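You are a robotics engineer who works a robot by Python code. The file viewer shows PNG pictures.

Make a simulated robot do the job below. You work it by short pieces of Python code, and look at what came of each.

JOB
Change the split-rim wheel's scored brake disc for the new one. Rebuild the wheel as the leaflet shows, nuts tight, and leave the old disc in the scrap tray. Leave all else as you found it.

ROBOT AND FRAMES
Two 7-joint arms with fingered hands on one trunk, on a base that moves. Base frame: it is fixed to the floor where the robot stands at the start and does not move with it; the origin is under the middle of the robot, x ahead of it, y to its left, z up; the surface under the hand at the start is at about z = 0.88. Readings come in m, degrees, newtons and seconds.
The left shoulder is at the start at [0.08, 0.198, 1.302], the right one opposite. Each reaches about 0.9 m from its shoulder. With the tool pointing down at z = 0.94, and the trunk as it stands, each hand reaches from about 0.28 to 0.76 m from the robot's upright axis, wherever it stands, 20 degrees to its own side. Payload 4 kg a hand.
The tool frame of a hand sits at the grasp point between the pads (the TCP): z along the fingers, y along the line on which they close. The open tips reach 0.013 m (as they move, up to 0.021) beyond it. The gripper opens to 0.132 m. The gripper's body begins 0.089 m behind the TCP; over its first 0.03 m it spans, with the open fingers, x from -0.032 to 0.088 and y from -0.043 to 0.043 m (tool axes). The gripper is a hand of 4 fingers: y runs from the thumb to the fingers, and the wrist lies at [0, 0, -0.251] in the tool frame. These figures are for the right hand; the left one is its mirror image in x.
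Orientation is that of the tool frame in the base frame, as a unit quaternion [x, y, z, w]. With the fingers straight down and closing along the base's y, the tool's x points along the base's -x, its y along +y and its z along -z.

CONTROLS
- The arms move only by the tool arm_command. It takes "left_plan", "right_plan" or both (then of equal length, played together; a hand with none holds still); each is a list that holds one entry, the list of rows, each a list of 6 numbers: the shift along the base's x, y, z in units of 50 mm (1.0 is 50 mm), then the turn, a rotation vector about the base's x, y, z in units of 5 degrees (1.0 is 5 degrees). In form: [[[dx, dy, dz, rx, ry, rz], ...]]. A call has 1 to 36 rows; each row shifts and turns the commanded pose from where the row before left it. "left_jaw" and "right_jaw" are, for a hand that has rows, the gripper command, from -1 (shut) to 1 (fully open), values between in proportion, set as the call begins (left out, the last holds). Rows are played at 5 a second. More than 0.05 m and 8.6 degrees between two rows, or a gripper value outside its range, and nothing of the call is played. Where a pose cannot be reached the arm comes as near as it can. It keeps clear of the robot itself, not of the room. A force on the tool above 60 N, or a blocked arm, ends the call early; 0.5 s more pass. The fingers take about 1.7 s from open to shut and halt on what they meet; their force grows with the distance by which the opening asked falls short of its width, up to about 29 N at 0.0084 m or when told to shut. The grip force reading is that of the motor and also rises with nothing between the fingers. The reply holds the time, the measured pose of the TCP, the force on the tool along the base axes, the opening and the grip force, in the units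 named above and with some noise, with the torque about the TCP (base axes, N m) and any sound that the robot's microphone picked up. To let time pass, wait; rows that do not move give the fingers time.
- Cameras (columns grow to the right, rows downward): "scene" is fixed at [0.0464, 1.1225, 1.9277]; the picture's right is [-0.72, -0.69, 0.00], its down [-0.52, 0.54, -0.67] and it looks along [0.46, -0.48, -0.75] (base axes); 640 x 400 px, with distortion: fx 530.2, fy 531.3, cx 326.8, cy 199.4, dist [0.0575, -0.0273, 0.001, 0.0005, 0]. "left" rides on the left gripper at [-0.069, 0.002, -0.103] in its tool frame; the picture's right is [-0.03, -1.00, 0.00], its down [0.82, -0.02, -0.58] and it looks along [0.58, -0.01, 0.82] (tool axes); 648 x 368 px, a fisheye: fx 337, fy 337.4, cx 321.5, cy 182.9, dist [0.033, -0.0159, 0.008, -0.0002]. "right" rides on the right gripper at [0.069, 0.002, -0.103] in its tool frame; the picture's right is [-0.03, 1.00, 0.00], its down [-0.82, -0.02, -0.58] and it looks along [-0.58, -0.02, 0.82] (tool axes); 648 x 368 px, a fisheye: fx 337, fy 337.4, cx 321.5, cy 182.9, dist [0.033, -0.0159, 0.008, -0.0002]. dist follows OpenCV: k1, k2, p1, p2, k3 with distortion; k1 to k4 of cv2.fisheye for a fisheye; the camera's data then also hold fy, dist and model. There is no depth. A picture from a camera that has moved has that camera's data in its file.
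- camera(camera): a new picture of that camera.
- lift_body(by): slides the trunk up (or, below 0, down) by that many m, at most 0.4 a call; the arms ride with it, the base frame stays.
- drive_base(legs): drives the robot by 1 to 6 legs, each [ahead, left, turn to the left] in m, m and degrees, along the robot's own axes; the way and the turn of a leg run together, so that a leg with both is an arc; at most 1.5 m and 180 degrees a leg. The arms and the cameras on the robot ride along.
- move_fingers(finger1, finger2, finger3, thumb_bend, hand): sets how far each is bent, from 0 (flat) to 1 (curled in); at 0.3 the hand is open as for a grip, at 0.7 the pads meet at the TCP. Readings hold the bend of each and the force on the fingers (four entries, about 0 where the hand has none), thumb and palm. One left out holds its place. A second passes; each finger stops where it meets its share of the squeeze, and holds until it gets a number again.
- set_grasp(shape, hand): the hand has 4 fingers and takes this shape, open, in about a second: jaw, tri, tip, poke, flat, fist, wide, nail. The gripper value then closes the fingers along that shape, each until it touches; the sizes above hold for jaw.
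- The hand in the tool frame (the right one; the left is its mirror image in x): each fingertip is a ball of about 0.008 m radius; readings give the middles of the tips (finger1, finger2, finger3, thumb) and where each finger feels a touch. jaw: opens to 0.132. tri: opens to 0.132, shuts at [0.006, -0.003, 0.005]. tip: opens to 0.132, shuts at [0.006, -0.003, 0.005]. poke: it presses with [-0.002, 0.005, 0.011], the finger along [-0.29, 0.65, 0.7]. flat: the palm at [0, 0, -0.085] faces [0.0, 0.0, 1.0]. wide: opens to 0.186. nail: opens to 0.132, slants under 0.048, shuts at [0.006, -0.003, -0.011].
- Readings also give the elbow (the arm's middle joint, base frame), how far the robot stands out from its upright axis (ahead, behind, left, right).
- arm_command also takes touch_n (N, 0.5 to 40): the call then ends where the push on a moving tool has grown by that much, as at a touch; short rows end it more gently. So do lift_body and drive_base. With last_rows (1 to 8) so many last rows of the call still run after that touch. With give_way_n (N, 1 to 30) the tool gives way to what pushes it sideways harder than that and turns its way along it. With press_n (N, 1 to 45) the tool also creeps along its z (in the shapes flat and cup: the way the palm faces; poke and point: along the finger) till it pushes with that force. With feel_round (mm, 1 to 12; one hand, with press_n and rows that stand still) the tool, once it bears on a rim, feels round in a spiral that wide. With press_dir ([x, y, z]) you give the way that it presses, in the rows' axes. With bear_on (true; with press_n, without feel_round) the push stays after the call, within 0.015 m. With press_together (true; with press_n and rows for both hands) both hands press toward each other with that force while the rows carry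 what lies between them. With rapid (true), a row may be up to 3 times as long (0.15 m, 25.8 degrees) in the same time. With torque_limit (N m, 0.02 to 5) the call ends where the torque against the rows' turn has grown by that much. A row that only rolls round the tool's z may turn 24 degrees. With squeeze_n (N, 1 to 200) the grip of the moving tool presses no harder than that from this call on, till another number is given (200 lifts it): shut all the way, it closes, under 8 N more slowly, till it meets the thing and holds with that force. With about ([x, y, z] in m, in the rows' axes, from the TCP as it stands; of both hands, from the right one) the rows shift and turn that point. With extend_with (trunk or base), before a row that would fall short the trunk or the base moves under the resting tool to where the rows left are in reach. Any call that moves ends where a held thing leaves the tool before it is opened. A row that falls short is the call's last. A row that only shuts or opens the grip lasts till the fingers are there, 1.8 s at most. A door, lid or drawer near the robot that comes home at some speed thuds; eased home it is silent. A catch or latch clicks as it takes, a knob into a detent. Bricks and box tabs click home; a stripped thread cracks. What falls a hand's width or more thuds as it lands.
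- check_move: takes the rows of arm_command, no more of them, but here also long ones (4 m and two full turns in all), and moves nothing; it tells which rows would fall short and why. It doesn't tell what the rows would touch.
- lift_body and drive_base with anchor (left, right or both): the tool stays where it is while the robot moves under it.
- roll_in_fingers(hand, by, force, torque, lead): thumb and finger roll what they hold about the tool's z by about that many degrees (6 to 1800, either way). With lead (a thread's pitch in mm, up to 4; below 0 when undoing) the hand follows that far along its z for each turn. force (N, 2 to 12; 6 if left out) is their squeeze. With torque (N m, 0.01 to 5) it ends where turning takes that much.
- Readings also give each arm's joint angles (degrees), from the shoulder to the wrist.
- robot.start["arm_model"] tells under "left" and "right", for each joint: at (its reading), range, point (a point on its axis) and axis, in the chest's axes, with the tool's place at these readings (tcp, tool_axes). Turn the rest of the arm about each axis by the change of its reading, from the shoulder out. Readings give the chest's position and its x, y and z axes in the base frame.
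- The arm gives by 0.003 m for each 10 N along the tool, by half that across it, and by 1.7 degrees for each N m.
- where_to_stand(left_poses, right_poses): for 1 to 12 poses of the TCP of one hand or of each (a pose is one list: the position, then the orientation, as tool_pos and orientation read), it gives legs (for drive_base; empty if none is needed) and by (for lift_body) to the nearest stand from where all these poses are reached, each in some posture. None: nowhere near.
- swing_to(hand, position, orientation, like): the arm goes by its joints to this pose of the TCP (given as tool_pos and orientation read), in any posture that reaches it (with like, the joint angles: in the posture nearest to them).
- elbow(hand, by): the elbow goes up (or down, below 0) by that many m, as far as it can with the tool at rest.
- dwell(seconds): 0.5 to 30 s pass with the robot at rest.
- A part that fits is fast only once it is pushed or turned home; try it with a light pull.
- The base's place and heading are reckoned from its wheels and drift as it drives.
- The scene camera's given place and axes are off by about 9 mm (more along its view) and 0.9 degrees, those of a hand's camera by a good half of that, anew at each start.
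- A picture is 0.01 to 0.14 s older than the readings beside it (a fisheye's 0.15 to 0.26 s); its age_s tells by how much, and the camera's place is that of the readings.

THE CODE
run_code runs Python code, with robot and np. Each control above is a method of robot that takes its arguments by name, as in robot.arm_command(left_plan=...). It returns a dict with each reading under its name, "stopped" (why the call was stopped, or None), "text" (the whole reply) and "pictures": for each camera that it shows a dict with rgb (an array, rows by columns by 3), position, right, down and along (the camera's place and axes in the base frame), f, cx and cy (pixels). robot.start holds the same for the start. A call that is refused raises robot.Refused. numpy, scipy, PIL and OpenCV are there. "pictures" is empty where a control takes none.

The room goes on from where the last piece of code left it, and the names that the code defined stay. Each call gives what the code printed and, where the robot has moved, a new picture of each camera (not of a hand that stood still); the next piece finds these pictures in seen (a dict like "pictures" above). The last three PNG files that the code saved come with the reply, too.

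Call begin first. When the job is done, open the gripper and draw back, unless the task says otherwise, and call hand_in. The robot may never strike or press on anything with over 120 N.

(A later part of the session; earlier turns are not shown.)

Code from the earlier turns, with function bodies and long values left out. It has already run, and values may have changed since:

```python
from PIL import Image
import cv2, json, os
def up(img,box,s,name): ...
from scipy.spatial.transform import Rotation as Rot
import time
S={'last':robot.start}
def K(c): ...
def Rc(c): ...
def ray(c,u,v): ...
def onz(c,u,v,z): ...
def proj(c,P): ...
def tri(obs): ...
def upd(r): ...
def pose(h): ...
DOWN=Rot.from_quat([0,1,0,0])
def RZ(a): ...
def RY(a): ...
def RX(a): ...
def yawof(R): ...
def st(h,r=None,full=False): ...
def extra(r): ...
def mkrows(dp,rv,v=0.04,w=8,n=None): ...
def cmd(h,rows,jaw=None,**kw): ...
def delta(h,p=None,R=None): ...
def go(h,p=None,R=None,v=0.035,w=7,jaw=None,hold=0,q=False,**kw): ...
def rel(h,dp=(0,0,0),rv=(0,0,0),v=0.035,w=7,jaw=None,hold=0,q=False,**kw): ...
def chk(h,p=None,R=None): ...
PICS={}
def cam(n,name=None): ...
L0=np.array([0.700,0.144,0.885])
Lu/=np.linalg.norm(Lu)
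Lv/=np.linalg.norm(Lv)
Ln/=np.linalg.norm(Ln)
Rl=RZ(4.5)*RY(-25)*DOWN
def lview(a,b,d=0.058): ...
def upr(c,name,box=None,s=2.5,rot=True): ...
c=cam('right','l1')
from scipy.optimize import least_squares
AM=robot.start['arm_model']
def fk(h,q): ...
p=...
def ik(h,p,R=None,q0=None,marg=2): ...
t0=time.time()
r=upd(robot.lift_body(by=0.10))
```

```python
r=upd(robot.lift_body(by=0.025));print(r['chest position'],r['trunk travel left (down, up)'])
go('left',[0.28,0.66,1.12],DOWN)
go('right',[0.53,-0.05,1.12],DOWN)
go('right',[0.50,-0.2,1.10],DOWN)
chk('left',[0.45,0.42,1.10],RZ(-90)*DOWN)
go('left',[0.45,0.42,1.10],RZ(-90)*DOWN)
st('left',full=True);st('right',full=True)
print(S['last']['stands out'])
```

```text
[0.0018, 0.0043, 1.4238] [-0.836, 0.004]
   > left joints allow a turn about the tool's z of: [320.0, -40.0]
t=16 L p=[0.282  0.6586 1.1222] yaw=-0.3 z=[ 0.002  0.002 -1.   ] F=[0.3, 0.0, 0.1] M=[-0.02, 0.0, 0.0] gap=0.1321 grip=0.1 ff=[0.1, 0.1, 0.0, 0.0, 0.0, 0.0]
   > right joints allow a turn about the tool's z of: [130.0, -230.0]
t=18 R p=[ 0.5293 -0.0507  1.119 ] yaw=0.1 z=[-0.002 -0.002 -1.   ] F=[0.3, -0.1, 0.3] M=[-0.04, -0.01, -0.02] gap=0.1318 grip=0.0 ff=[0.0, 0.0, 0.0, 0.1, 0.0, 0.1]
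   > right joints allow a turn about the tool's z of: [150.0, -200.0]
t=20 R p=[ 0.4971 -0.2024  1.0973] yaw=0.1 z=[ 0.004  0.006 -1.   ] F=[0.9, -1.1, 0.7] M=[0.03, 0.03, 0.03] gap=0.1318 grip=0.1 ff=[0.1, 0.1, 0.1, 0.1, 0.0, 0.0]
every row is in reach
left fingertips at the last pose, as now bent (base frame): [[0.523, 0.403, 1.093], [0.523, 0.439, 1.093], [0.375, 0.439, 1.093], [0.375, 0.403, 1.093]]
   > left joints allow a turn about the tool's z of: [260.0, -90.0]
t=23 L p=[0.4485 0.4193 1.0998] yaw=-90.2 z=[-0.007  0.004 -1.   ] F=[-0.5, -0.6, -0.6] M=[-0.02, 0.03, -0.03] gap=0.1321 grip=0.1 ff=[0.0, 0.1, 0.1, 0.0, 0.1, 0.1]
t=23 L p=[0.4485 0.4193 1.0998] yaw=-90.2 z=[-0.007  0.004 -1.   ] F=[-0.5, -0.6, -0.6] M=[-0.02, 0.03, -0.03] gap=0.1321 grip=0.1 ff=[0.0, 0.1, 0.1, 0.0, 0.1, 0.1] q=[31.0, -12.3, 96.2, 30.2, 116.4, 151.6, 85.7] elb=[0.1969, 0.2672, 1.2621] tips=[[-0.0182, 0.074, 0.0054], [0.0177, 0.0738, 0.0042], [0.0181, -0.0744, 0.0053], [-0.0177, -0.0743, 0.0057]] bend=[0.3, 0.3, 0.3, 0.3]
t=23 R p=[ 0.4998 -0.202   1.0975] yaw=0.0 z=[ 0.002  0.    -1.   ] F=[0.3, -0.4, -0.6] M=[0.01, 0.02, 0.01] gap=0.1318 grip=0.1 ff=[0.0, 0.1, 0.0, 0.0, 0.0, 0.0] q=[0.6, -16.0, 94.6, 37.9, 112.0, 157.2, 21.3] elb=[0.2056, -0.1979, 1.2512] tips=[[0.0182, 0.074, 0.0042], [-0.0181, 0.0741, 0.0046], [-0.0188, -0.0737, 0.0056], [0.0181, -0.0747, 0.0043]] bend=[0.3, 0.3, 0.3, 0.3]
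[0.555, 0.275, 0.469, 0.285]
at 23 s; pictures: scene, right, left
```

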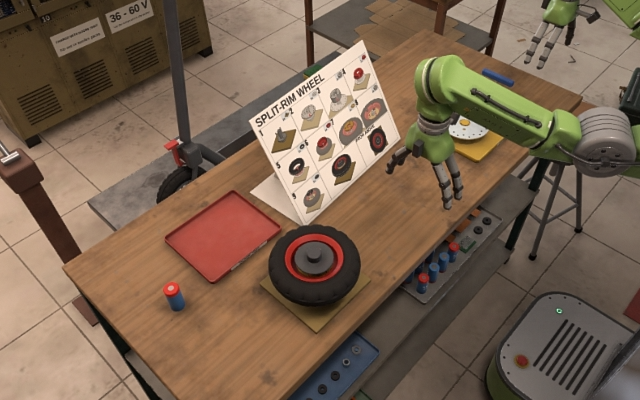

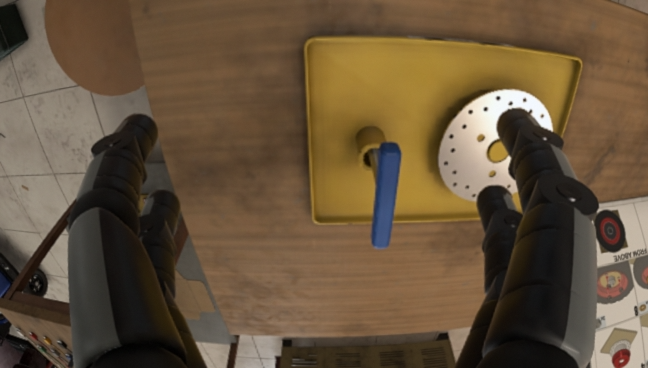

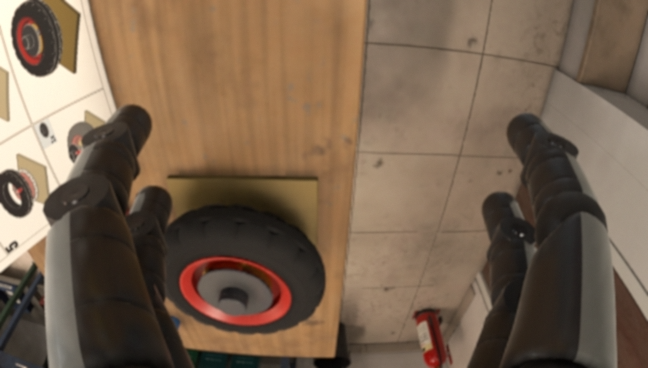

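```python
PICS['wr0']=seen['right'];PICS['w0']=seen['left'];PICS['sc0']=seen['scene']
c=seen['scene'];l=seen['left'];r0=seen['right']
print(tri([(c,314,253.5),(l,233,305)]))
print(tri([(c,371,281),(l,318,178)]))
print(onz(l,318,178,0.886),onz(l,168,178,0.886),onz(l,367,30,0.88),onz(l,338,340,0.88))
print(tri([(PICS['sc0'],484,72),(r0,381,245)]),tri([(robot.start['pictures']['scene'],513,83),(r0,391,147)]))
r=upd(robot.drive_base(legs=[[0.0,0.47,0],[0.06,0,0]]));extra(r);print(r['robot x, y, heading'],r['stopped']);st('left');st('right')
```

```text
(array([0.5346, 0.6557, 1.0015]), [0.0027, 0.0027])
(array([0.444 , 0.5649, 0.89  ]), [0.0033, 0.0033])
[0.4471 0.5691 0.886 ] [0.6303 0.5724 0.886 ] [0.4044 0.4024 0.88  ] [0.4004 0.9596 0.88  ]
(array([ 0.6311, -0.154 ,  1.0069]), [0.0014, 0.0014]) (array([ 0.5373, -0.156 ,  1.0118]), [0.0001, 0.0001])
[0.0596, 0.4631, -0.7] None
t=27 L p=[0.5182 0.8801 1.0968] yaw=-90.5 z=[-0.01   0.001 -1.   ] F=[0.5, -0.3, 0.2] M=[0.01, -0.01, -0.02] gap=0.1321 grip=0.2 ff=[0.0, 0.0, 0.0, 0.0, 0.0, 0.1]
t=27 R p=[0.5604 0.2582 1.0961] yaw=-0.5 z=[ 0.     0.002 -1.   ] F=[-0.6, -0.3, 0.3] M=[0.01, 0.01, 0.03] gap=0.1318 grip=0.1 ff=[0.1, 0.0, 0.1, 0.0, 0.1, 0.1]
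at 27 s; pictures: scene, right, left
```

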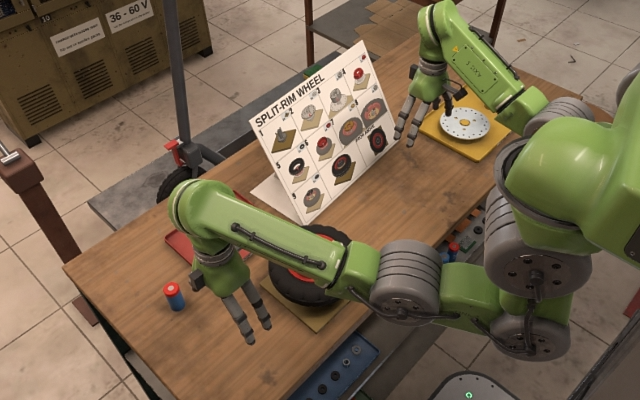

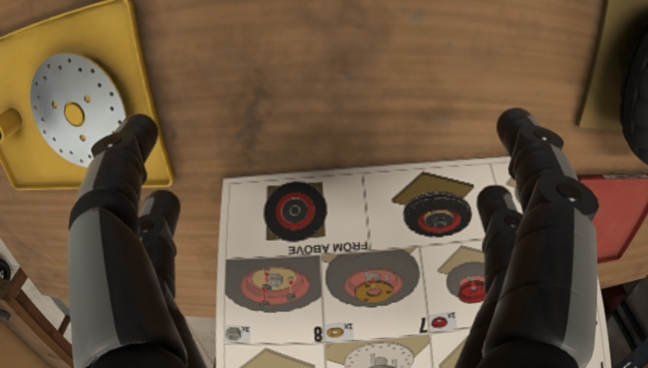

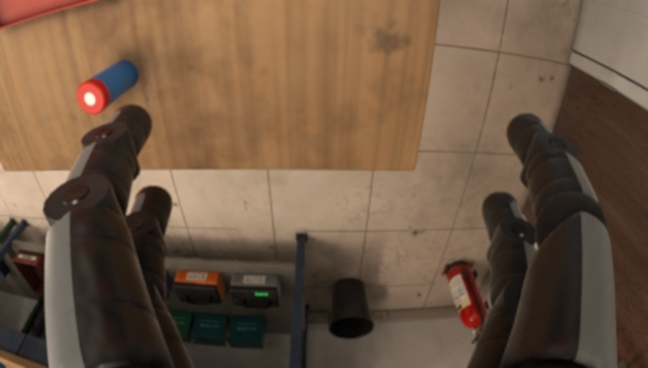

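```python
PICS['d0']=seen['right']
p=lview(0.30,0.16,0.09);print(p);chk('right',p,Rl)
go('right',lview(0.25,0.16,0.16),Rl)
go('right',p,Rl,hold=2)
c=cam('right','l2');upr(c,'a.png',(130,0,520,368),3.4)
```

```text
[0.6768 0.4432 1.0686]
every row is in reach
right fingertips at the last pose, as now bent (base frame): [[0.653, 0.515, 1.059], [0.685, 0.517, 1.074], [0.696, 0.37, 1.074], [0.664, 0.367, 1.059]]
   > right joints allow a turn about the tool's z of: [130.0, -230.0]
t=29 R p=[0.6161 0.3886 1.1045] yaw=4.5 z=[ 0.423  0.036 -0.906] F=[-1.3, 0.2, 0.0] M=[0.0, -0.05, 0.02] gap=0.1318 grip=0.1 ff=[0.0, 0.0, 0.0, 0.1, 0.0, 0.0]
   > left_mean force: [0.08, -0.2, 0.05]
   > right_mean force: [0.66, -0.07, -0.29]
   > right joints allow a turn about the tool's z of: [110.0, -250.0]
t=31 R p=[0.6776 0.4399 1.0676] yaw=4.5 z=[ 0.421  0.026 -0.907] F=[0.3, -0.7, -0.6] M=[0.01, 0.01, -0.02] gap=0.1318 grip=0.1 ff=[0.0, 0.0, 0.1, 0.1, 0.0, 0.1]
at 31 s; pictures: scene, right, left, a.png
```

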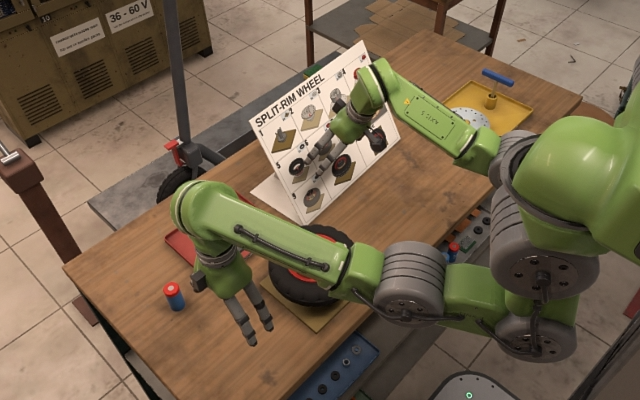

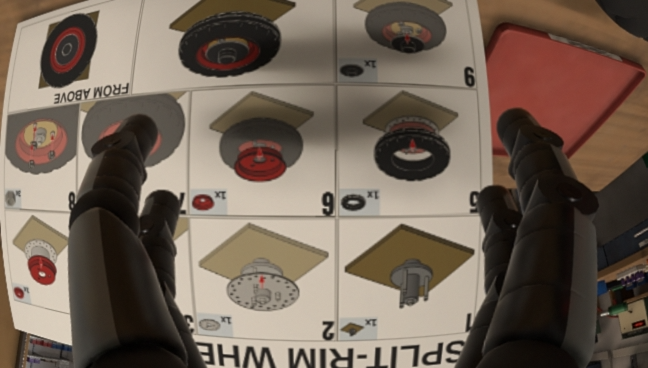

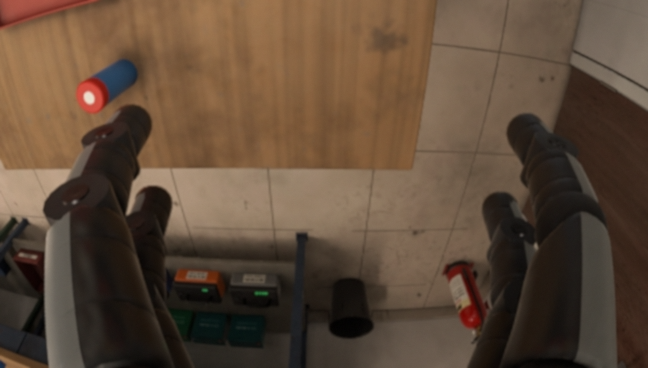

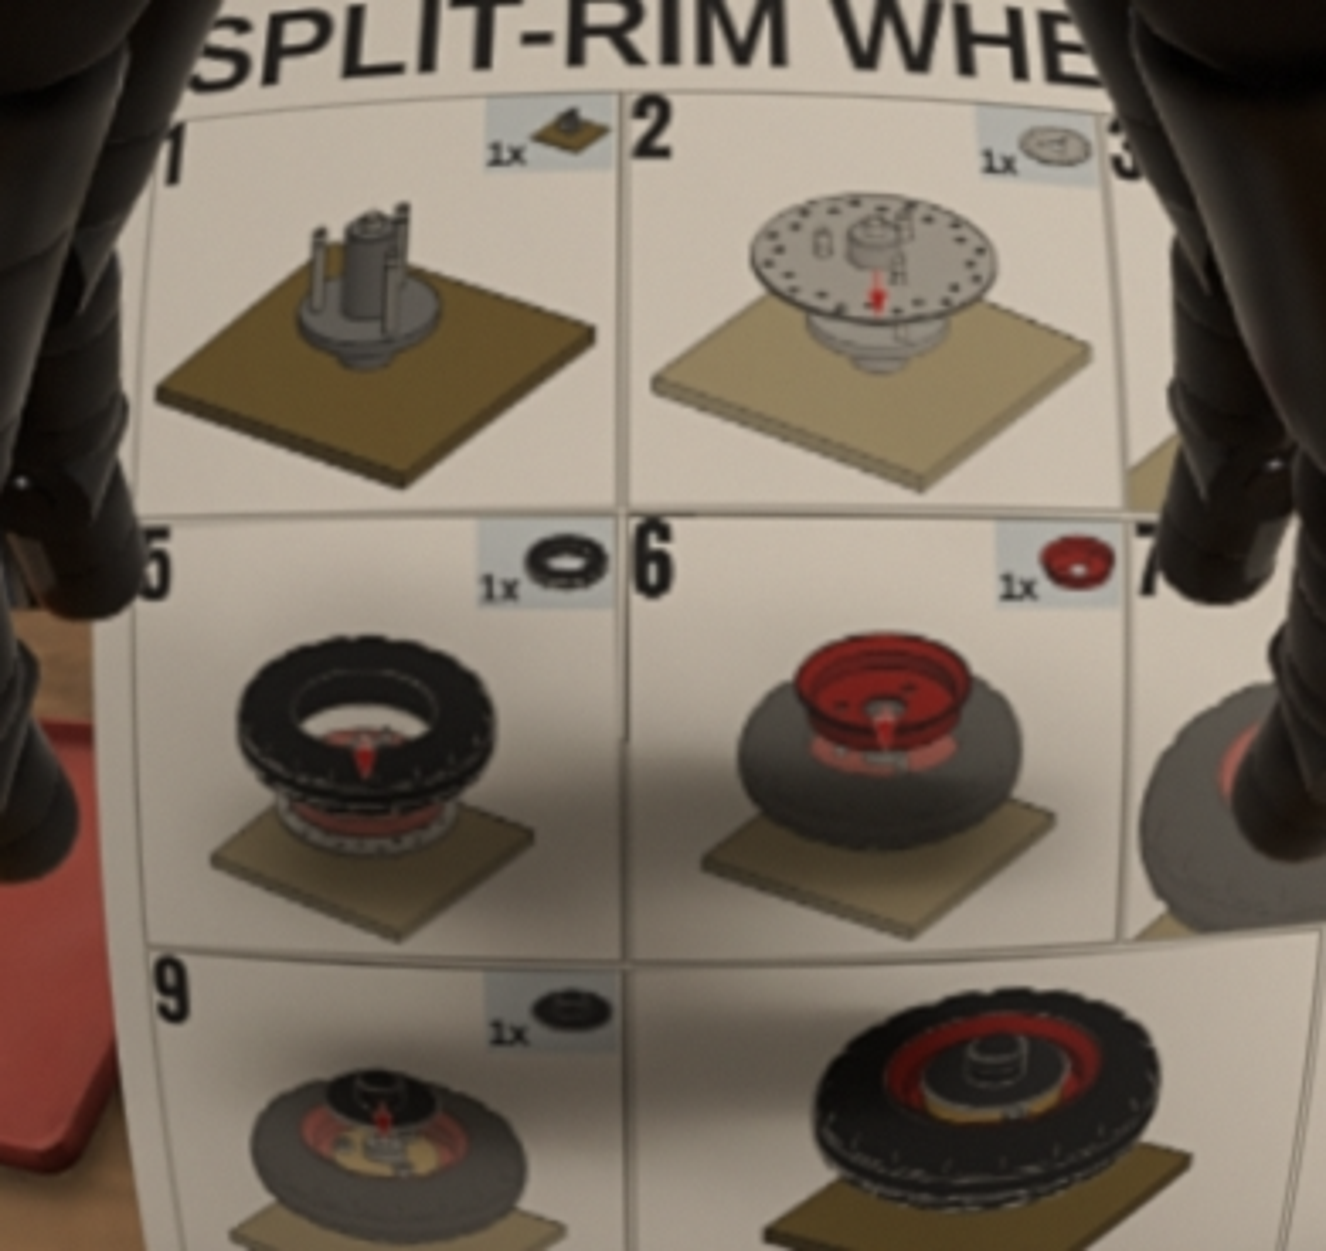

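```python
go('right',[0.58,0.42,1.11],RY(-10)*DOWN)
go('left',[0.36,1.0,1.10],RZ(-90)*DOWN)
chk('right',[0.50,0.655,1.09],DOWN)
go('right',[0.50,0.655,1.09],DOWN,hold=2)
st('right',full=True)
c=cam('right','w1');upr(c,'a.png',(150,0,500,368),3.4,rot=False)
```

```text
> right joints allow a turn about the tool's z of: [130.0, -230.0]
t=32 R p=[0.5781 0.422  1.1116] yaw=-0.2 z=[ 0.179  0.004 -0.984] F=[-0.1, -0.2, -0.6] M=[0.0, 0.06, -0.02] gap=0.1318 grip=0.1 ff=[0.0, 0.1, 0.0, 0.1, 0.0, 0.0]
   > left joints allow a turn about the tool's z of: [230.0, -120.0]
t=34 L p=[0.3602 1.0018 1.0989] yaw=-90.0 z=[ 0.    -0.003 -1.   ] F=[0.3, 0.0, 0.0] M=[0.02, 0.01, -0.03] gap=0.1321 grip=0.1 ff=[0.1, 0.0, 0.1, 0.0, 0.0, 0.0]
every row is in reach
right fingertips at the last pose, as now bent (base frame): [[0.481, 0.729, 1.086], [0.517, 0.729, 1.087], [0.517, 0.581, 1.086], [0.481, 0.581, 1.086]]
   > left_mean force: [0.14, 0.17, 0.16]
   > right_mean force: [0.09, 0.75, 0.08]
   > right joints allow a turn about the tool's z of: [110.0, -260.0]
t=36 R p=[0.5    0.6562 1.0911] yaw=0.5 z=[ 0.002  0.002 -1.   ] F=[-0.1, -0.7, -0.2] M=[-0.04, 0.02, 0.01] gap=0.1318 grip=0.1 ff=[0.0, 0.0, 0.0, 0.1, 0.0, 0.0]
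t=36 R p=[0.5    0.6562 1.0911] yaw=0.5 z=[ 0.002  0.002 -1.   ] F=[-0.1, -0.7, -0.2] M=[-0.04, 0.02, 0.01] gap=0.1318 grip=0.1 ff=[0.0, 0.0, 0.0, 0.1, 0.0, 0.0] q=[-47.7, 21.4, 55.0, 37.0, 118.8, 149.2, 75.5] elb=[0.2953, 0.438, 1.2567] tips=[[0.0182, 0.074, 0.0042], [-0.0181, 0.0741, 0.0046], [-0.0188, -0.0737, 0.0056], [0.0181, -0.0747, 0.0043]] bend=[0.3, 0.3, 0.3, 0.3]
at 36 s; pictures: scene, right, left, a.png
```

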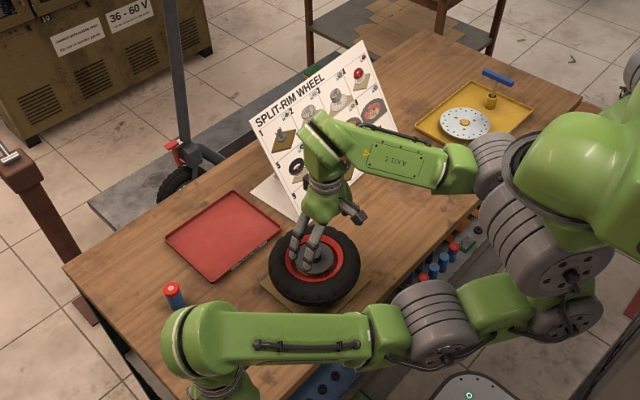

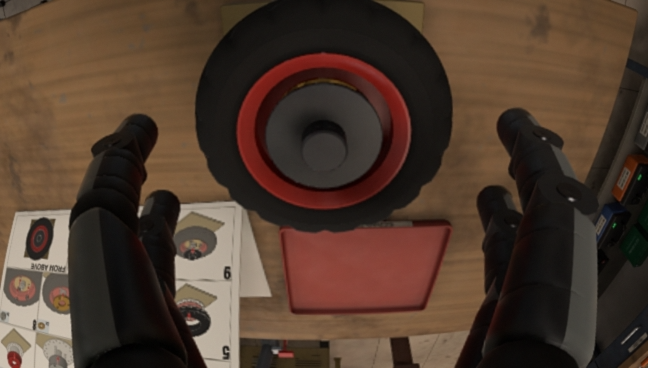

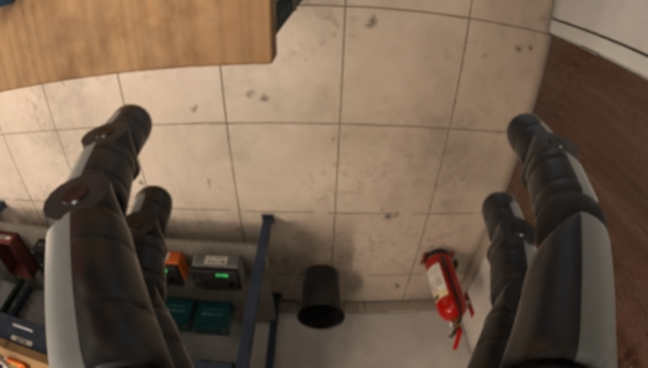

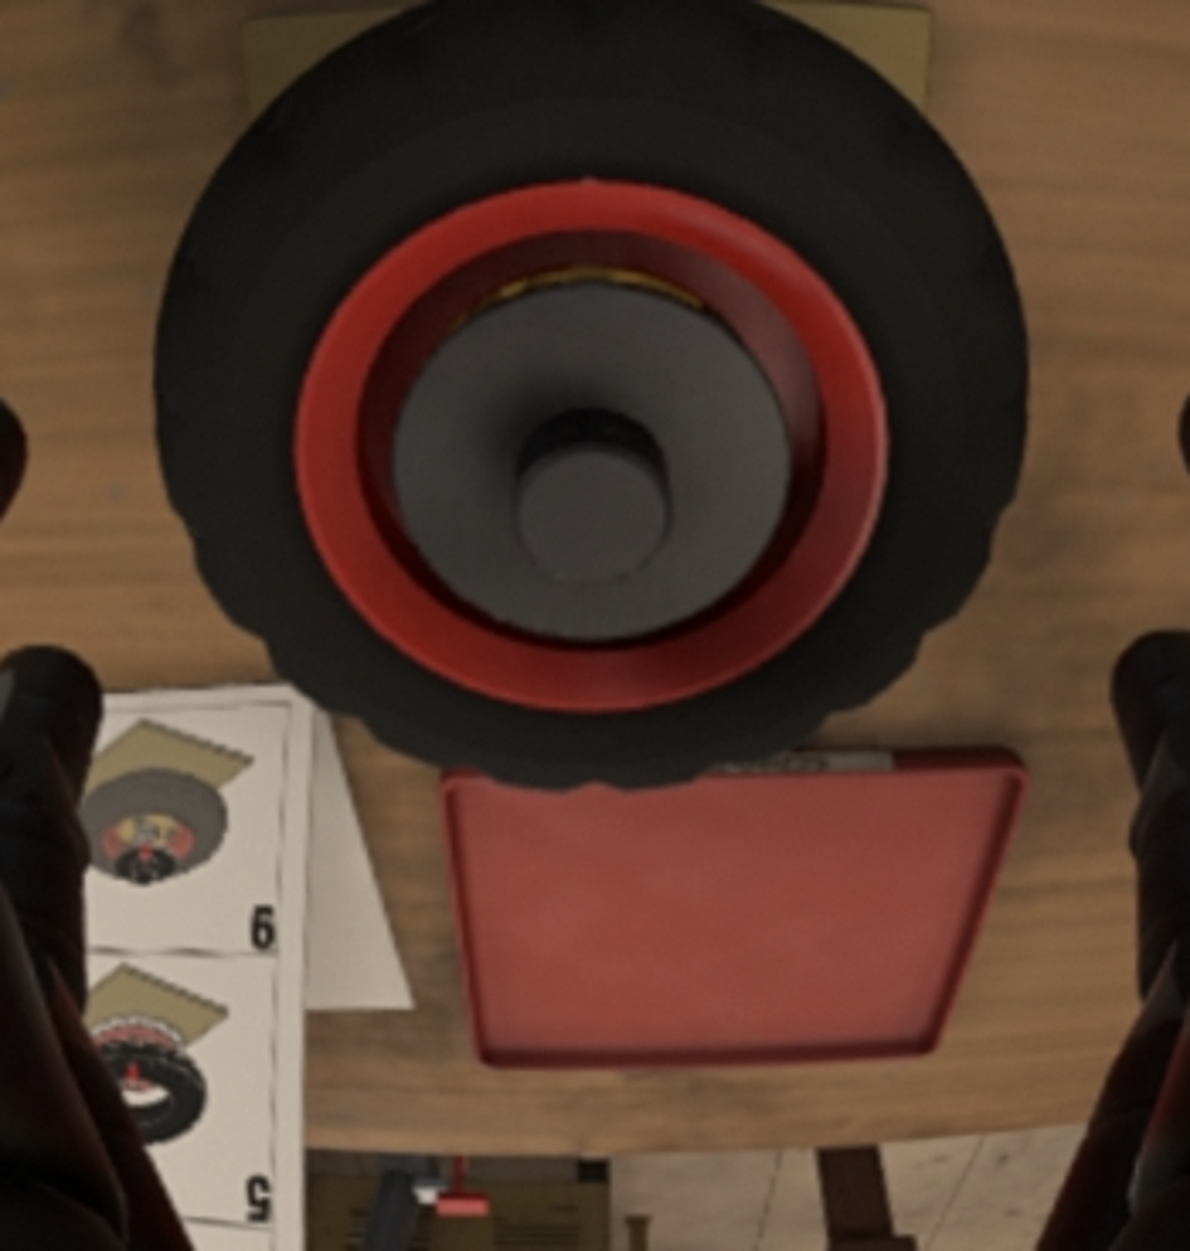

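```python
W=np.array([0.535,0.658])
CAL={'right':[],'left':[]}
def camdir(h,yaw): # horizontal unit vector from TCP toward the camera
    R=RZ(yaw)*DOWN; return R.apply([1 if h=='right' else -1,0,0])[:2]
def turn_to(h,p,yaw,cur,tilt=None,**kw):
    # go by way of intermediate yaws so that the turn's direction is the one meant
    p0,_=pose(h); n=int(np.ceil(abs(yaw-cur)/150+1e-9)) or 1
    for i in range(1,n+1):
        y=cur+(yaw-cur)*i/n; R=RZ(y)*(tilt*DOWN if (tilt is not None and i==n) else DOWN)
        r=go(h,p0+(np.array(p)-p0)*i/n,R,**kw)
    return r
import builtins
def quiet_extra(r):
    keys=list(robot.start.keys())
    for l in r['text'].split('\n'):
        if any(l.startswith(k+':') for k in keys) or 'joints allow a turn' in l or '_mean force' in l: continue
        print('   >',l)
extra=quiet_extra
cur=0
for yaw,off,lat,z in [(0,0.0,0,1.05),(0,0.03,0.03,1.05),(-45,0.02,0,1.07),(-90,0.01,-0.02,1.05),(-90,0.05,0,1.10),(45,0.02,0.0,1.06),(90,0.0,0.02,1.05),(90,0.06,-0.02,1.10),(135,0.02,0,1.05),(180,0.02,0,1.08),(180,0.0,0.0,1.04),(225,0.02,0.0,1.06)]:
    d=camdir('right',yaw);xy=W+d*off+np.array([-d[1],d[0]])*lat
    turn_to('right',[*xy,z],yaw,cur,hold=3,q=True);cur=yaw
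    r=robot.camera(camera='right');CAL['right'].append(r['pictures']['right']);st('right')
print(r.keys())
ims=[c['rgb'] for c in CAL['right']]
Image.fromarray(np.vstack([np.hstack(ims[i*3:i*3+3]) for i in range(4)])).save('a.png')
```

```text
t=37 R p=[0.5341 0.6578 1.0499] yaw=-0.1 z=[ 0.  0. -1.] F=[-0.3, -0.1, 0.3] M=[-0.04, 0.01, 0.0] gap=0.1318 grip=0.1 ff=[0.0, 0.0, 0.0, 0.0, 0.0, 0.0]
t=38 R p=[0.5042 0.6282 1.0499] yaw=-0.1 z=[-0.    -0.002 -1.   ] F=[-0.8, 0.2, 0.5] M=[-0.02, 0.02, 0.02] gap=0.1318 grip=0.1 ff=[0.0, 0.0, 0.0, 0.0, 0.0, 0.0]
t=40 R p=[0.5213 0.6713 1.0691] yaw=-45.2 z=[ 0.    -0.004 -1.   ] F=[0.9, -0.5, -0.3] M=[-0.02, 0.0, -0.04] gap=0.1318 grip=0.0 ff=[0.1, 0.0, 0.0, 0.0, 0.1, 0.0]
t=43 R p=[0.5559 0.6686 1.0516] yaw=-90.0 z=[ 0.007  0.004 -1.   ] F=[0.2, 0.3, 0.3] M=[0.02, -0.01, -0.03] gap=0.1318 grip=0.1 ff=[0.1, 0.1, 0.0, 0.0, 0.0, 0.0]
t=44 R p=[0.5338 0.709  1.1002] yaw=-89.9 z=[ 0.    -0.003 -1.   ] F=[-0.2, -0.5, 0.4] M=[0.0, 0.03, -0.03] gap=0.1318 grip=0.0 ff=[0.0, 0.0, 0.0, 0.1, 0.0, 0.2]
t=49 R p=[0.5231 0.6406 1.0584] yaw=45.0 z=[-0.007 -0.005 -1.   ] F=[0.6, -0.1, 1.0] M=[-0.03, 0.01, 0.0] gap=0.1318 grip=0.2 ff=[0.0, 0.1, 0.1, 0.1, 0.0, 0.0]
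t=51 R p=[0.5536 0.6578 1.0501] yaw=90.2 z=[ 0.003  0.006 -1.   ] F=[0.1, 0.1, 0.3] M=[-0.02, 0.01, -0.02] gap=0.1318 grip=0.1 ff=[0.0, 0.0, 0.0, 0.1, 0.0, 0.0]
t=52 R p=[0.516  0.599  1.0994] yaw=89.8 z=[ 0.003  0.003 -1.   ] F=[-0.6, -0.1, -1.1] M=[0.0, -0.04, 0.01] gap=0.1318 grip=0.0 ff=[0.1, 0.1, 0.0, 0.0, 0.0, 0.0]
t=54 R p=[0.5467 0.6438 1.0506] yaw=135.0 z=[-0.001 -0.002 -1.   ] F=[0.0, -0.5, 0.3] M=[0.03, -0.05, 0.03] gap=0.1318 grip=0.0 ff=[0.0, 0.1, 0.0, 0.1, 0.0, 0.0]
t=56 R p=[0.5581 0.6559 1.0804] yaw=-179.9 z=[ 0.    -0.002 -1.   ] F=[-0.1, -0.4, -1.0] M=[0.0, 0.0, 0.03] gap=0.1318 grip=0.1 ff=[0.0, 0.0, 0.0, 0.1, 0.0, 0.0]
t=58 R p=[0.5343 0.6593 1.0417] yaw=180.0 z=[-0.002  0.006 -1.   ] F=[0.3, -0.1, -0.1] M=[0.01, -0.03, -0.01] gap=0.1318 grip=0.0 ff=[0.0, 0.1, 0.0, 0.0, 0.1, 0.1]
t=60 R p=[0.5495 0.6718 1.0581] yaw=-134.8 z=[ 0.  0. -1.] F=[-0.4, -0.1, 0.2] M=[0.02, 0.01, 0.0] gap=0.1318 grip=0.1 ff=[0.0, 0.1, 0.0, 0.1, 0.0, 0.1]
dict_keys(['stopped', 'text', 'taken', 'pictures'])
at 60 s; pictures: scene, right, a.png
```

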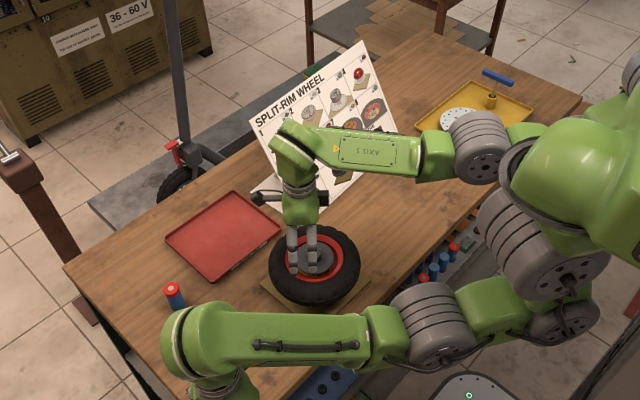

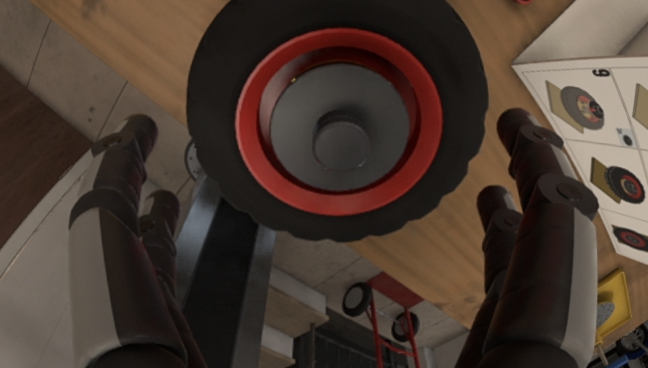

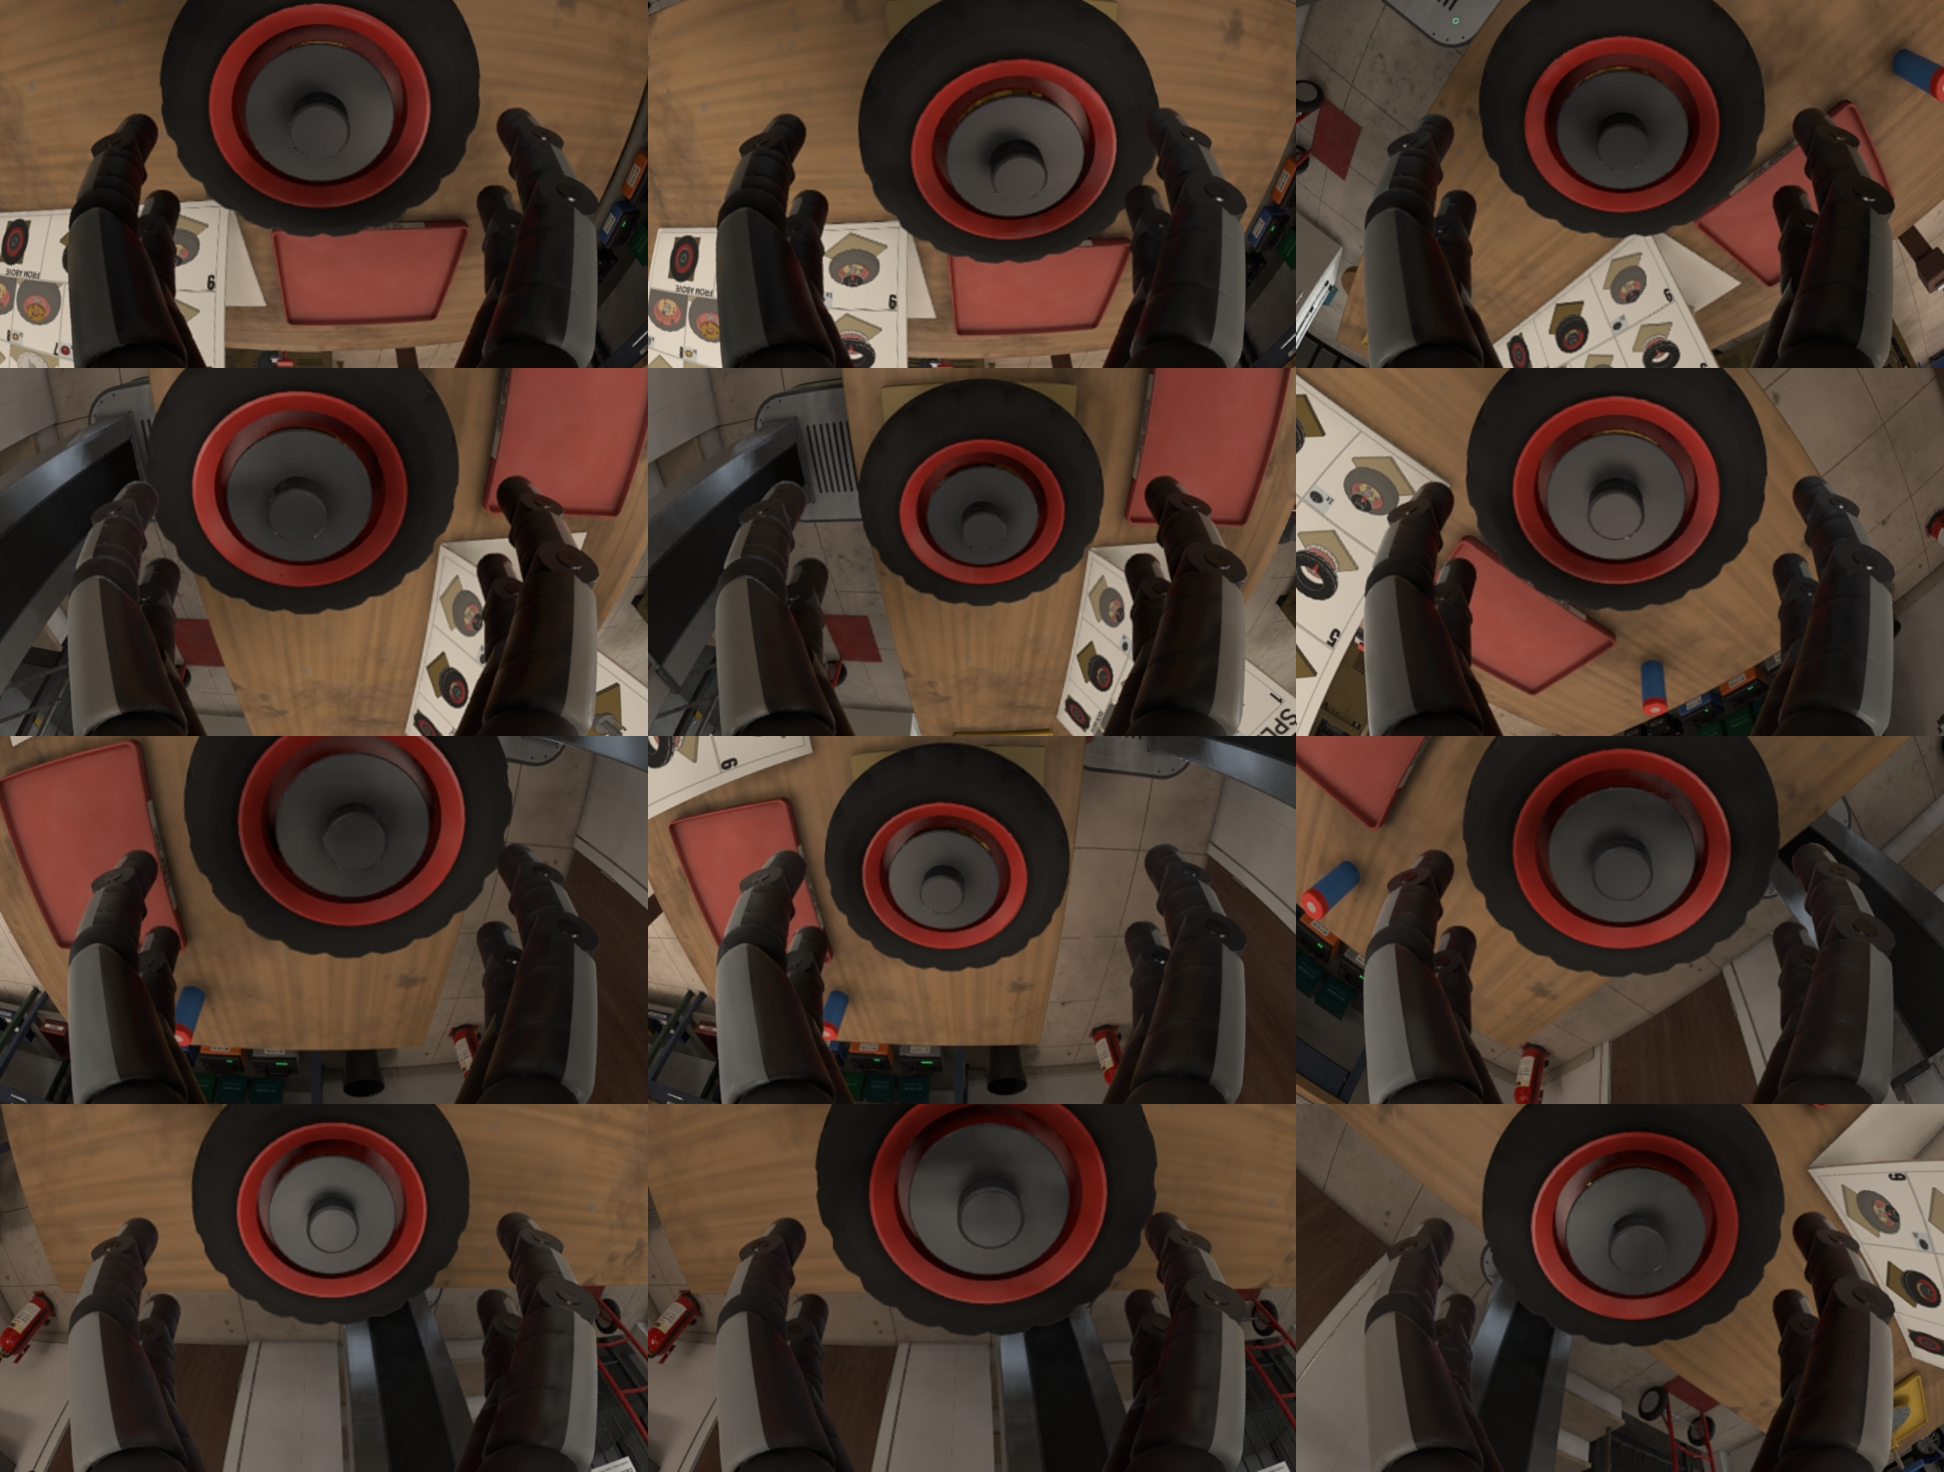

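```python
from scipy.ndimage import map_coordinates, gaussian_filter
turn_to('right',[0.53,0.65,1.07],0,225,q=True)
for T,p in [(RY(-25),[0.53,0.655,1.05]),(RY(20),[0.52,0.655,1.06]),(RX(25),[0.52,0.64,1.075]),(RX(-15),[0.51,0.66,1.07])]:
    r=go('right',p,T*DOWN,hold=3)
    CAL['right'].append(cam('right'))
go('right',[0.52,0.655,1.07],DOWN,q=True)
CORR={'right':np.zeros(6),'left':np.zeros(6)}
def corr(c,x):
    R0=Rc(c); U,_,Vt=np.linalg.svd(R0);R0=U@Vt
    R1=R0@Rot.from_rotvec(x[3:6]).as_matrix(); d=dict(c)
    d['position']=np.array(c['position'])+R0@x[:3]; d['right'],d['down'],d['along']=R1.T; return d
def rays(c,uv):
    p=np.array(uv,float).reshape(-1,1,2)
    q=(cv2.fisheye.undistortPoints(p,K(c),np.array(c['dist'],float)) if c['model']=='fisheye' else cv2.undistortPoints(p,K(c),np.array(c['dist'],float))).reshape(-1,2)
    d=np.c_[q,np.ones(len(q))]@Rc(c).T; return d/np.linalg.norm(d,axis=1)[:,None]
def onzs(c,uv,z):
    d=rays(c,uv);p=np.array(c['position']);return p+d*((z-p[2])/d[:,2])[:,None]
def circ(x,y,z,r,n=90,a0=0,a1=360):
    a=np.radians(np.linspace(a0,a1,n,endpoint=False));return np.c_[x+r*np.cos(a),y+r*np.sin(a),np.full(n,z)]
def edges(c,F,x,y,z,r,span=8,sign=-1,n=90,thr=3,a0=0,a1=360):
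    # sub-pixel edge along the outward normal of a projected circle; sign=-1: F falls outward
    p=proj(c,circ(x,y,z,r,n,a0,a1));p2=proj(c,circ(x,y,z,r+1e-4,n,a0,a1));nn=p2-p;nn/=np.linalg.norm(nn,axis=1)[:,None]
    s=np.arange(-span,span+.01,0.25);out=[]
    for a,b in zip(p,nn):
        q=a+s[:,None]*b
        if q[:,0].min()<1 or q[:,1].min()<1 or q[:,0].max()>F.shape[1]-2 or q[:,1].max()>F.shape[0]-2: continue
        v=map_coordinates(F,[q[:,1],q[:,0]],order=1);g=gaussian_filter(np.gradient(v)*4,2.5);g=g*sign if sign else np.abs(g);i=int(np.argmax(g))
        if g[i]<thr or i<1 or i>len(s)-2: continue
        o=0.5*(g[i-1]-g[i+1])/(g[i-1]-2*g[i]+g[i+1]-1e-9);out.append(a+(s[i]+o*0.25)*b)
    return np.array(out).reshape(-1,2)
def redF(c): a=c['rgb'].astype(float);return a[...,0]
def red_outline(c):
    a=c['rgb'].astype(float);m=((a[...,0]>70)&(a[...,0]>2.3*a[...,1])).astype(np.uint8)
    n,lab,stt,cen=cv2.connectedComponentsWithStats(m)
    pc=proj(c,[[0.535,0.658,0.98]])[0]
    best=min([i for i in range(1,n) if stt[i,4]>1500],key=lambda i:np.linalg.norm(cen[i]-pc))
    h=cv2.convexHull(np.argwhere(lab==best)[:,::-1].astype(np.int32)).reshape(-1,2);return h[h[:,1]>2].astype(float)
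def fitcal(h,cs,E,x0,free=np.ones(6,bool),prior=(0.004,0.01)):
    def f(x):
        res=[]
        for c,e in zip(cs,E):
            P=onzs(corr(c,x[4:10]),e,x[2]);res.append((np.hypot(P[:,0]-x[0],P[:,1]-x[1])-x[3])*1000)
        res.append(x[4:7]/prior[0]*0.5);res.append(x[7:10]/prior[1]*0.5)
        return np.concatenate(res)
    s=least_squares(f,x0,loss='soft_l1',f_scale=0.3,x_scale=0.001);return s.x,s.fun
cs=CAL['right'];E=[red_outline(c) for c in cs]
x,res=fitcal('right',cs,E,np.r_[0.535,0.658,0.98,0.057,np.zeros(6)]);print(x,res.std())
for it in range(2):
    E=[edges(corr(c,x[4:]),redF(c),*x[:4],span=4) for c in cs]
    x,res=fitcal('right',cs,E,x);print(x,res.std(),np.degrees(x[7:]))
for c,e in zip(cs,E):
    P=onzs(corr(c,x[4:]),e,x[2]);s=least_squares(lambda y:np.hypot(P[:,0]-y[0],P[:,1]-y[1])-y[2],[x[0],x[1],x[3]]);print(len(e),((s.x-[x[0],x[1],x[3]])*1000).round(2),(s.fun.std()*1000).round(2))
XR=x
```

```text
t=69 R p=[0.5295 0.6531 1.0483] yaw=0.0 z=[ 0.422  0.004 -0.907] F=[-0.8, 0.1, -0.3] M=[0.02, -0.02, -0.02] gap=0.1318 grip=0.0 ff=[0.0, 0.0, 0.0, 0.0, 0.0, 0.0]
t=71 R p=[0.5214 0.655  1.0615] yaw=0.1 z=[-0.339 -0.    -0.941] F=[-0.1, -0.3, 0.0] M=[0.01, -0.02, 0.02] gap=0.1318 grip=0.0 ff=[0.0, 0.0, 0.0, 0.0, 0.0, 0.1]
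t=73 R p=[0.5197 0.6409 1.0735] yaw=0.1 z=[-0.002  0.422 -0.907] F=[0.0, -0.2, 0.5] M=[0.02, -0.04, -0.02] gap=0.1318 grip=0.1 ff=[0.0, 0.0, 0.1, 0.0, 0.0, 0.0]
t=75 R p=[0.5106 0.6574 1.0717] yaw=-0.5 z=[-0.005 -0.26  -0.966] F=[-0.3, 0.5, -0.6] M=[-0.01, -0.05, -0.02] gap=0.1318 grip=0.1 ff=[0.1, 0.0, 0.0, 0.1, 0.0, 0.0]
[ 0.5406  0.6526  0.9824  0.0627 -0.0034  0.0006 -0.0013  0.0096  0.0042 -0.0069] 1.1934365938521965
[ 0.5405  0.6528  0.9837  0.0625 -0.0026 -0.     -0.0009  0.0053  0.0012 -0.012 ] 0.7250919766763008 [ 0.3014  0.0684 -0.6852]
[ 0.5405  0.6528  0.9838  0.0625 -0.0026 -0.0001 -0.0008  0.0051  0.0013 -0.0122] 0.7191611369792067 [ 0.2895  0.0728 -0.6995]
85 [ 0.66 -0.38  0.12] 0.1
90 [0.18 0.4  0.27] 0.09
90 [0.04 0.01 0.03] 0.09
90 [-0.1   0.12  0.03] 0.08
90 [-0.62  1.01 -0.07] 0.13
90 [-0.42 -0.27 -0.48] 0.1
53 [ 2.18 -0.93 -0.04] 0.13
90 [-0.04  0.17  0.04] 0.14
90 [-0.42 -0.23 -0.05] 0.1
90 [-0.68 -1.24 -0.04] 0.09
73 [ 1.52 -0.33 -0.01] 0.09
90 [-0.12  0.31 -0.17] 0.1
68 [ 1.92 -0.41  0.12] 0.19
90 [-0.03 -1.24  0.44] 0.08
90 [-0.12 -0.11  0.05] 0.1
90 [-0.07  0.82  0.04] 0.11
at 76 s; pictures: scene, right
```

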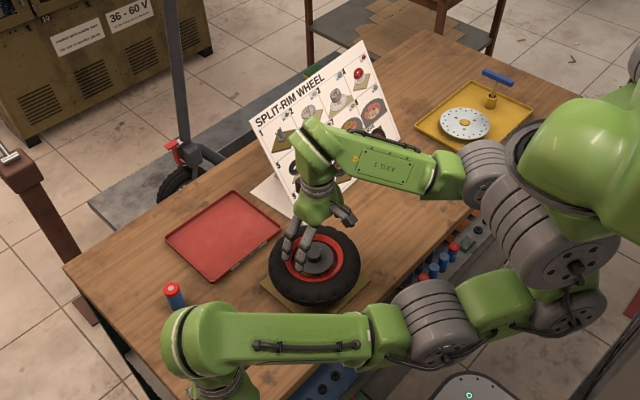

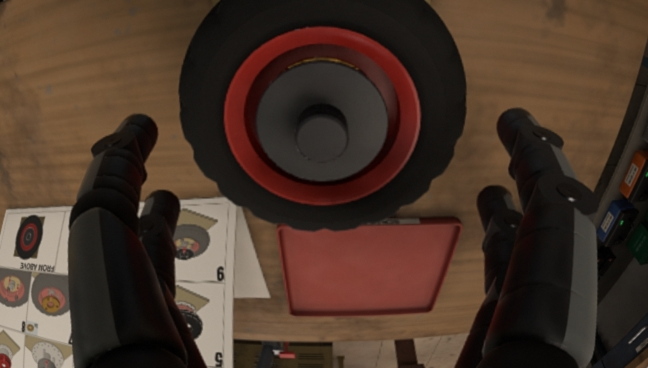

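```python
def fitc(c,e,z,g):
    P=onzs(c,e,z);s=least_squares(lambda y:np.hypot(P[:,0]-y[0],P[:,1]-y[1])-y[2],g,loss='soft_l1',f_scale=0.0003);return s.x,s.fun.std()
def rimfit(c):
    c=corr(c,XR[4:]);e=edges(c,redF(c),*XR[:4],span=6);y,sd=fitc(c,e,XR[2],[XR[0],XR[1],XR[3]]);return (y-XR[[0,1,3]])*1000,e.mean(0)
for i in range(5):
    c=cam('right');print(c['position'],c['along'],c['age_s'],*rimfit(c))
d=camdir('right',90);xy=W+np.array([-d[1],d[0]])*0.02
go('right',[*xy,1.05],RZ(90)*DOWN)
for i in range(8):
    c=cam('right');print(c['position'],c['along'],c['age_s'],*rimfit(c))
    r=upd(robot.dwell(seconds=0.5));print('      ',r['right_tool_pos'],r['right_orientation'],r['right_joint angles'],r['chest position'])
```

```text
[0.45   0.6592 1.1749] [ 0.5809 -0.0171 -0.8138] 0.191 [1.204  0.7081 0.2423] [321.0725 121.0047]
[0.45   0.6592 1.1749] [ 0.5809 -0.0171 -0.8138] 0.191 [1.203  0.7049 0.2469] [321.0696 121.0039]
[0.45   0.6592 1.1749] [ 0.5809 -0.0171 -0.8138] 0.191 [1.2013 0.7001 0.2429] [321.067  121.0034]
[0.45   0.6592 1.1749] [ 0.5809 -0.0171 -0.8138] 0.191 [1.1973 0.7005 0.2392] [321.0667 121.0013]
[0.45   0.6592 1.1749] [ 0.5809 -0.0171 -0.8138] 0.191 [1.1989 0.7009 0.2416] [321.0674 121.0018]
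t=79 R p=[0.5534 0.658  1.0491] yaw=90.2 z=[-0.007 -0.001 -1.   ] F=[1.0, 0.5, -0.4] M=[-0.01, -0.02, 0.0] gap=0.1318 grip=0.2 ff=[0.1, 0.0, 0.0, 0.0, 0.1, 0.2]
[0.5543 0.5896 1.1523] [ 0.0051  0.5751 -0.8181] 0.218 [ 0.8558 -1.5561 -0.436 ] [349.3679 119.9266]
       [0.5532, 0.6578, 1.0492] [0.708, -0.706, -0.001, 0.003] [-43.8, 35.3, 30.8, 38.2, 132.0, 131.8, -5.2] [0.0622, 0.4684, 1.4327]
[0.5536 0.5901 1.1533] [ 0.0089  0.5767 -0.8168] 0.196 [0.2199 0.4448 0.0745] [350.8639 120.6049]
       [0.5533, 0.6579, 1.0493] [0.707, -0.707, -0.001, 0.002] [-43.8, 35.3, 30.8, 38.2, 132.0, 131.8, -5.1] [0.0622, 0.4685, 1.4327]
[0.5536 0.5902 1.1534] [ 0.0093  0.5768 -0.8168] 0.208 [0.0277 0.5367 0.1382] [351.1596 120.4274]
       [0.5533, 0.6579, 1.0493] [0.707, -0.707, -0.001, 0.002] [-43.8, 35.3, 30.8, 38.2, 132.0, 131.8, -5.1] [0.0622, 0.4685, 1.4327]
[0.5536 0.5902 1.1533] [ 0.0092  0.5767 -0.8168] 0.186 [0.0507 0.5208 0.0973] [351.115  120.4886]
       [0.5533, 0.6579, 1.0493] [0.707, -0.707, -0.001, 0.002] [-43.8, 35.3, 30.8, 38.2, 132.0, 131.8, -5.1] [0.0622, 0.4685, 1.4327]
[0.5536 0.5902 1.1533] [ 0.0092  0.5767 -0.8168] 0.198 [0.072  0.5393 0.1077] [351.0927 120.5026]
       [0.5533, 0.6579, 1.0493] [0.707, -0.707, -0.001, 0.002] [-43.8, 35.3, 30.8, 38.2, 132.0, 131.8, -5.1] [0.0622, 0.4685, 1.4327]
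[0.5536 0.5902 1.1533] [ 0.0092  0.5768 -0.8168] 0.209 [0.0743 0.5346 0.1016] [351.0931 120.4859]
       [0.5533, 0.6579, 1.0493] [0.707, -0.707, -0.001, 0.002] [-43.8, 35.3, 30.8, 38.2, 132.0, 131.8, -5.1] [0.0622, 0.4685, 1.4327]
[0.5536 0.5902 1.1533] [ 0.0092  0.5768 -0.8168] 0.188 [0.0753 0.5319 0.102 ] [351.0896 120.4829]
       [0.5533, 0.6579, 1.0493] [0.707, -0.707, -0.001, 0.002] [-43.8, 35.3, 30.8, 38.2, 132.0, 131.8, -5.1] [0.0622, 0.4685, 1.4327]
[0.5536 0.5902 1.1533] [ 0.0092  0.5768 -0.8168] 0.199 [0.0659 0.5204 0.0954] [351.1031 120.4746]
       [0.5533, 0.6579, 1.0493] [0.707, -0.707, -0.001, 0.002] [-43.8, 35.3, 30.8, 38.2, 132.0, 131.8, -5.1] [0.0622, 0.4685, 1.4327]
at 83 s; pictures: scene, right
```

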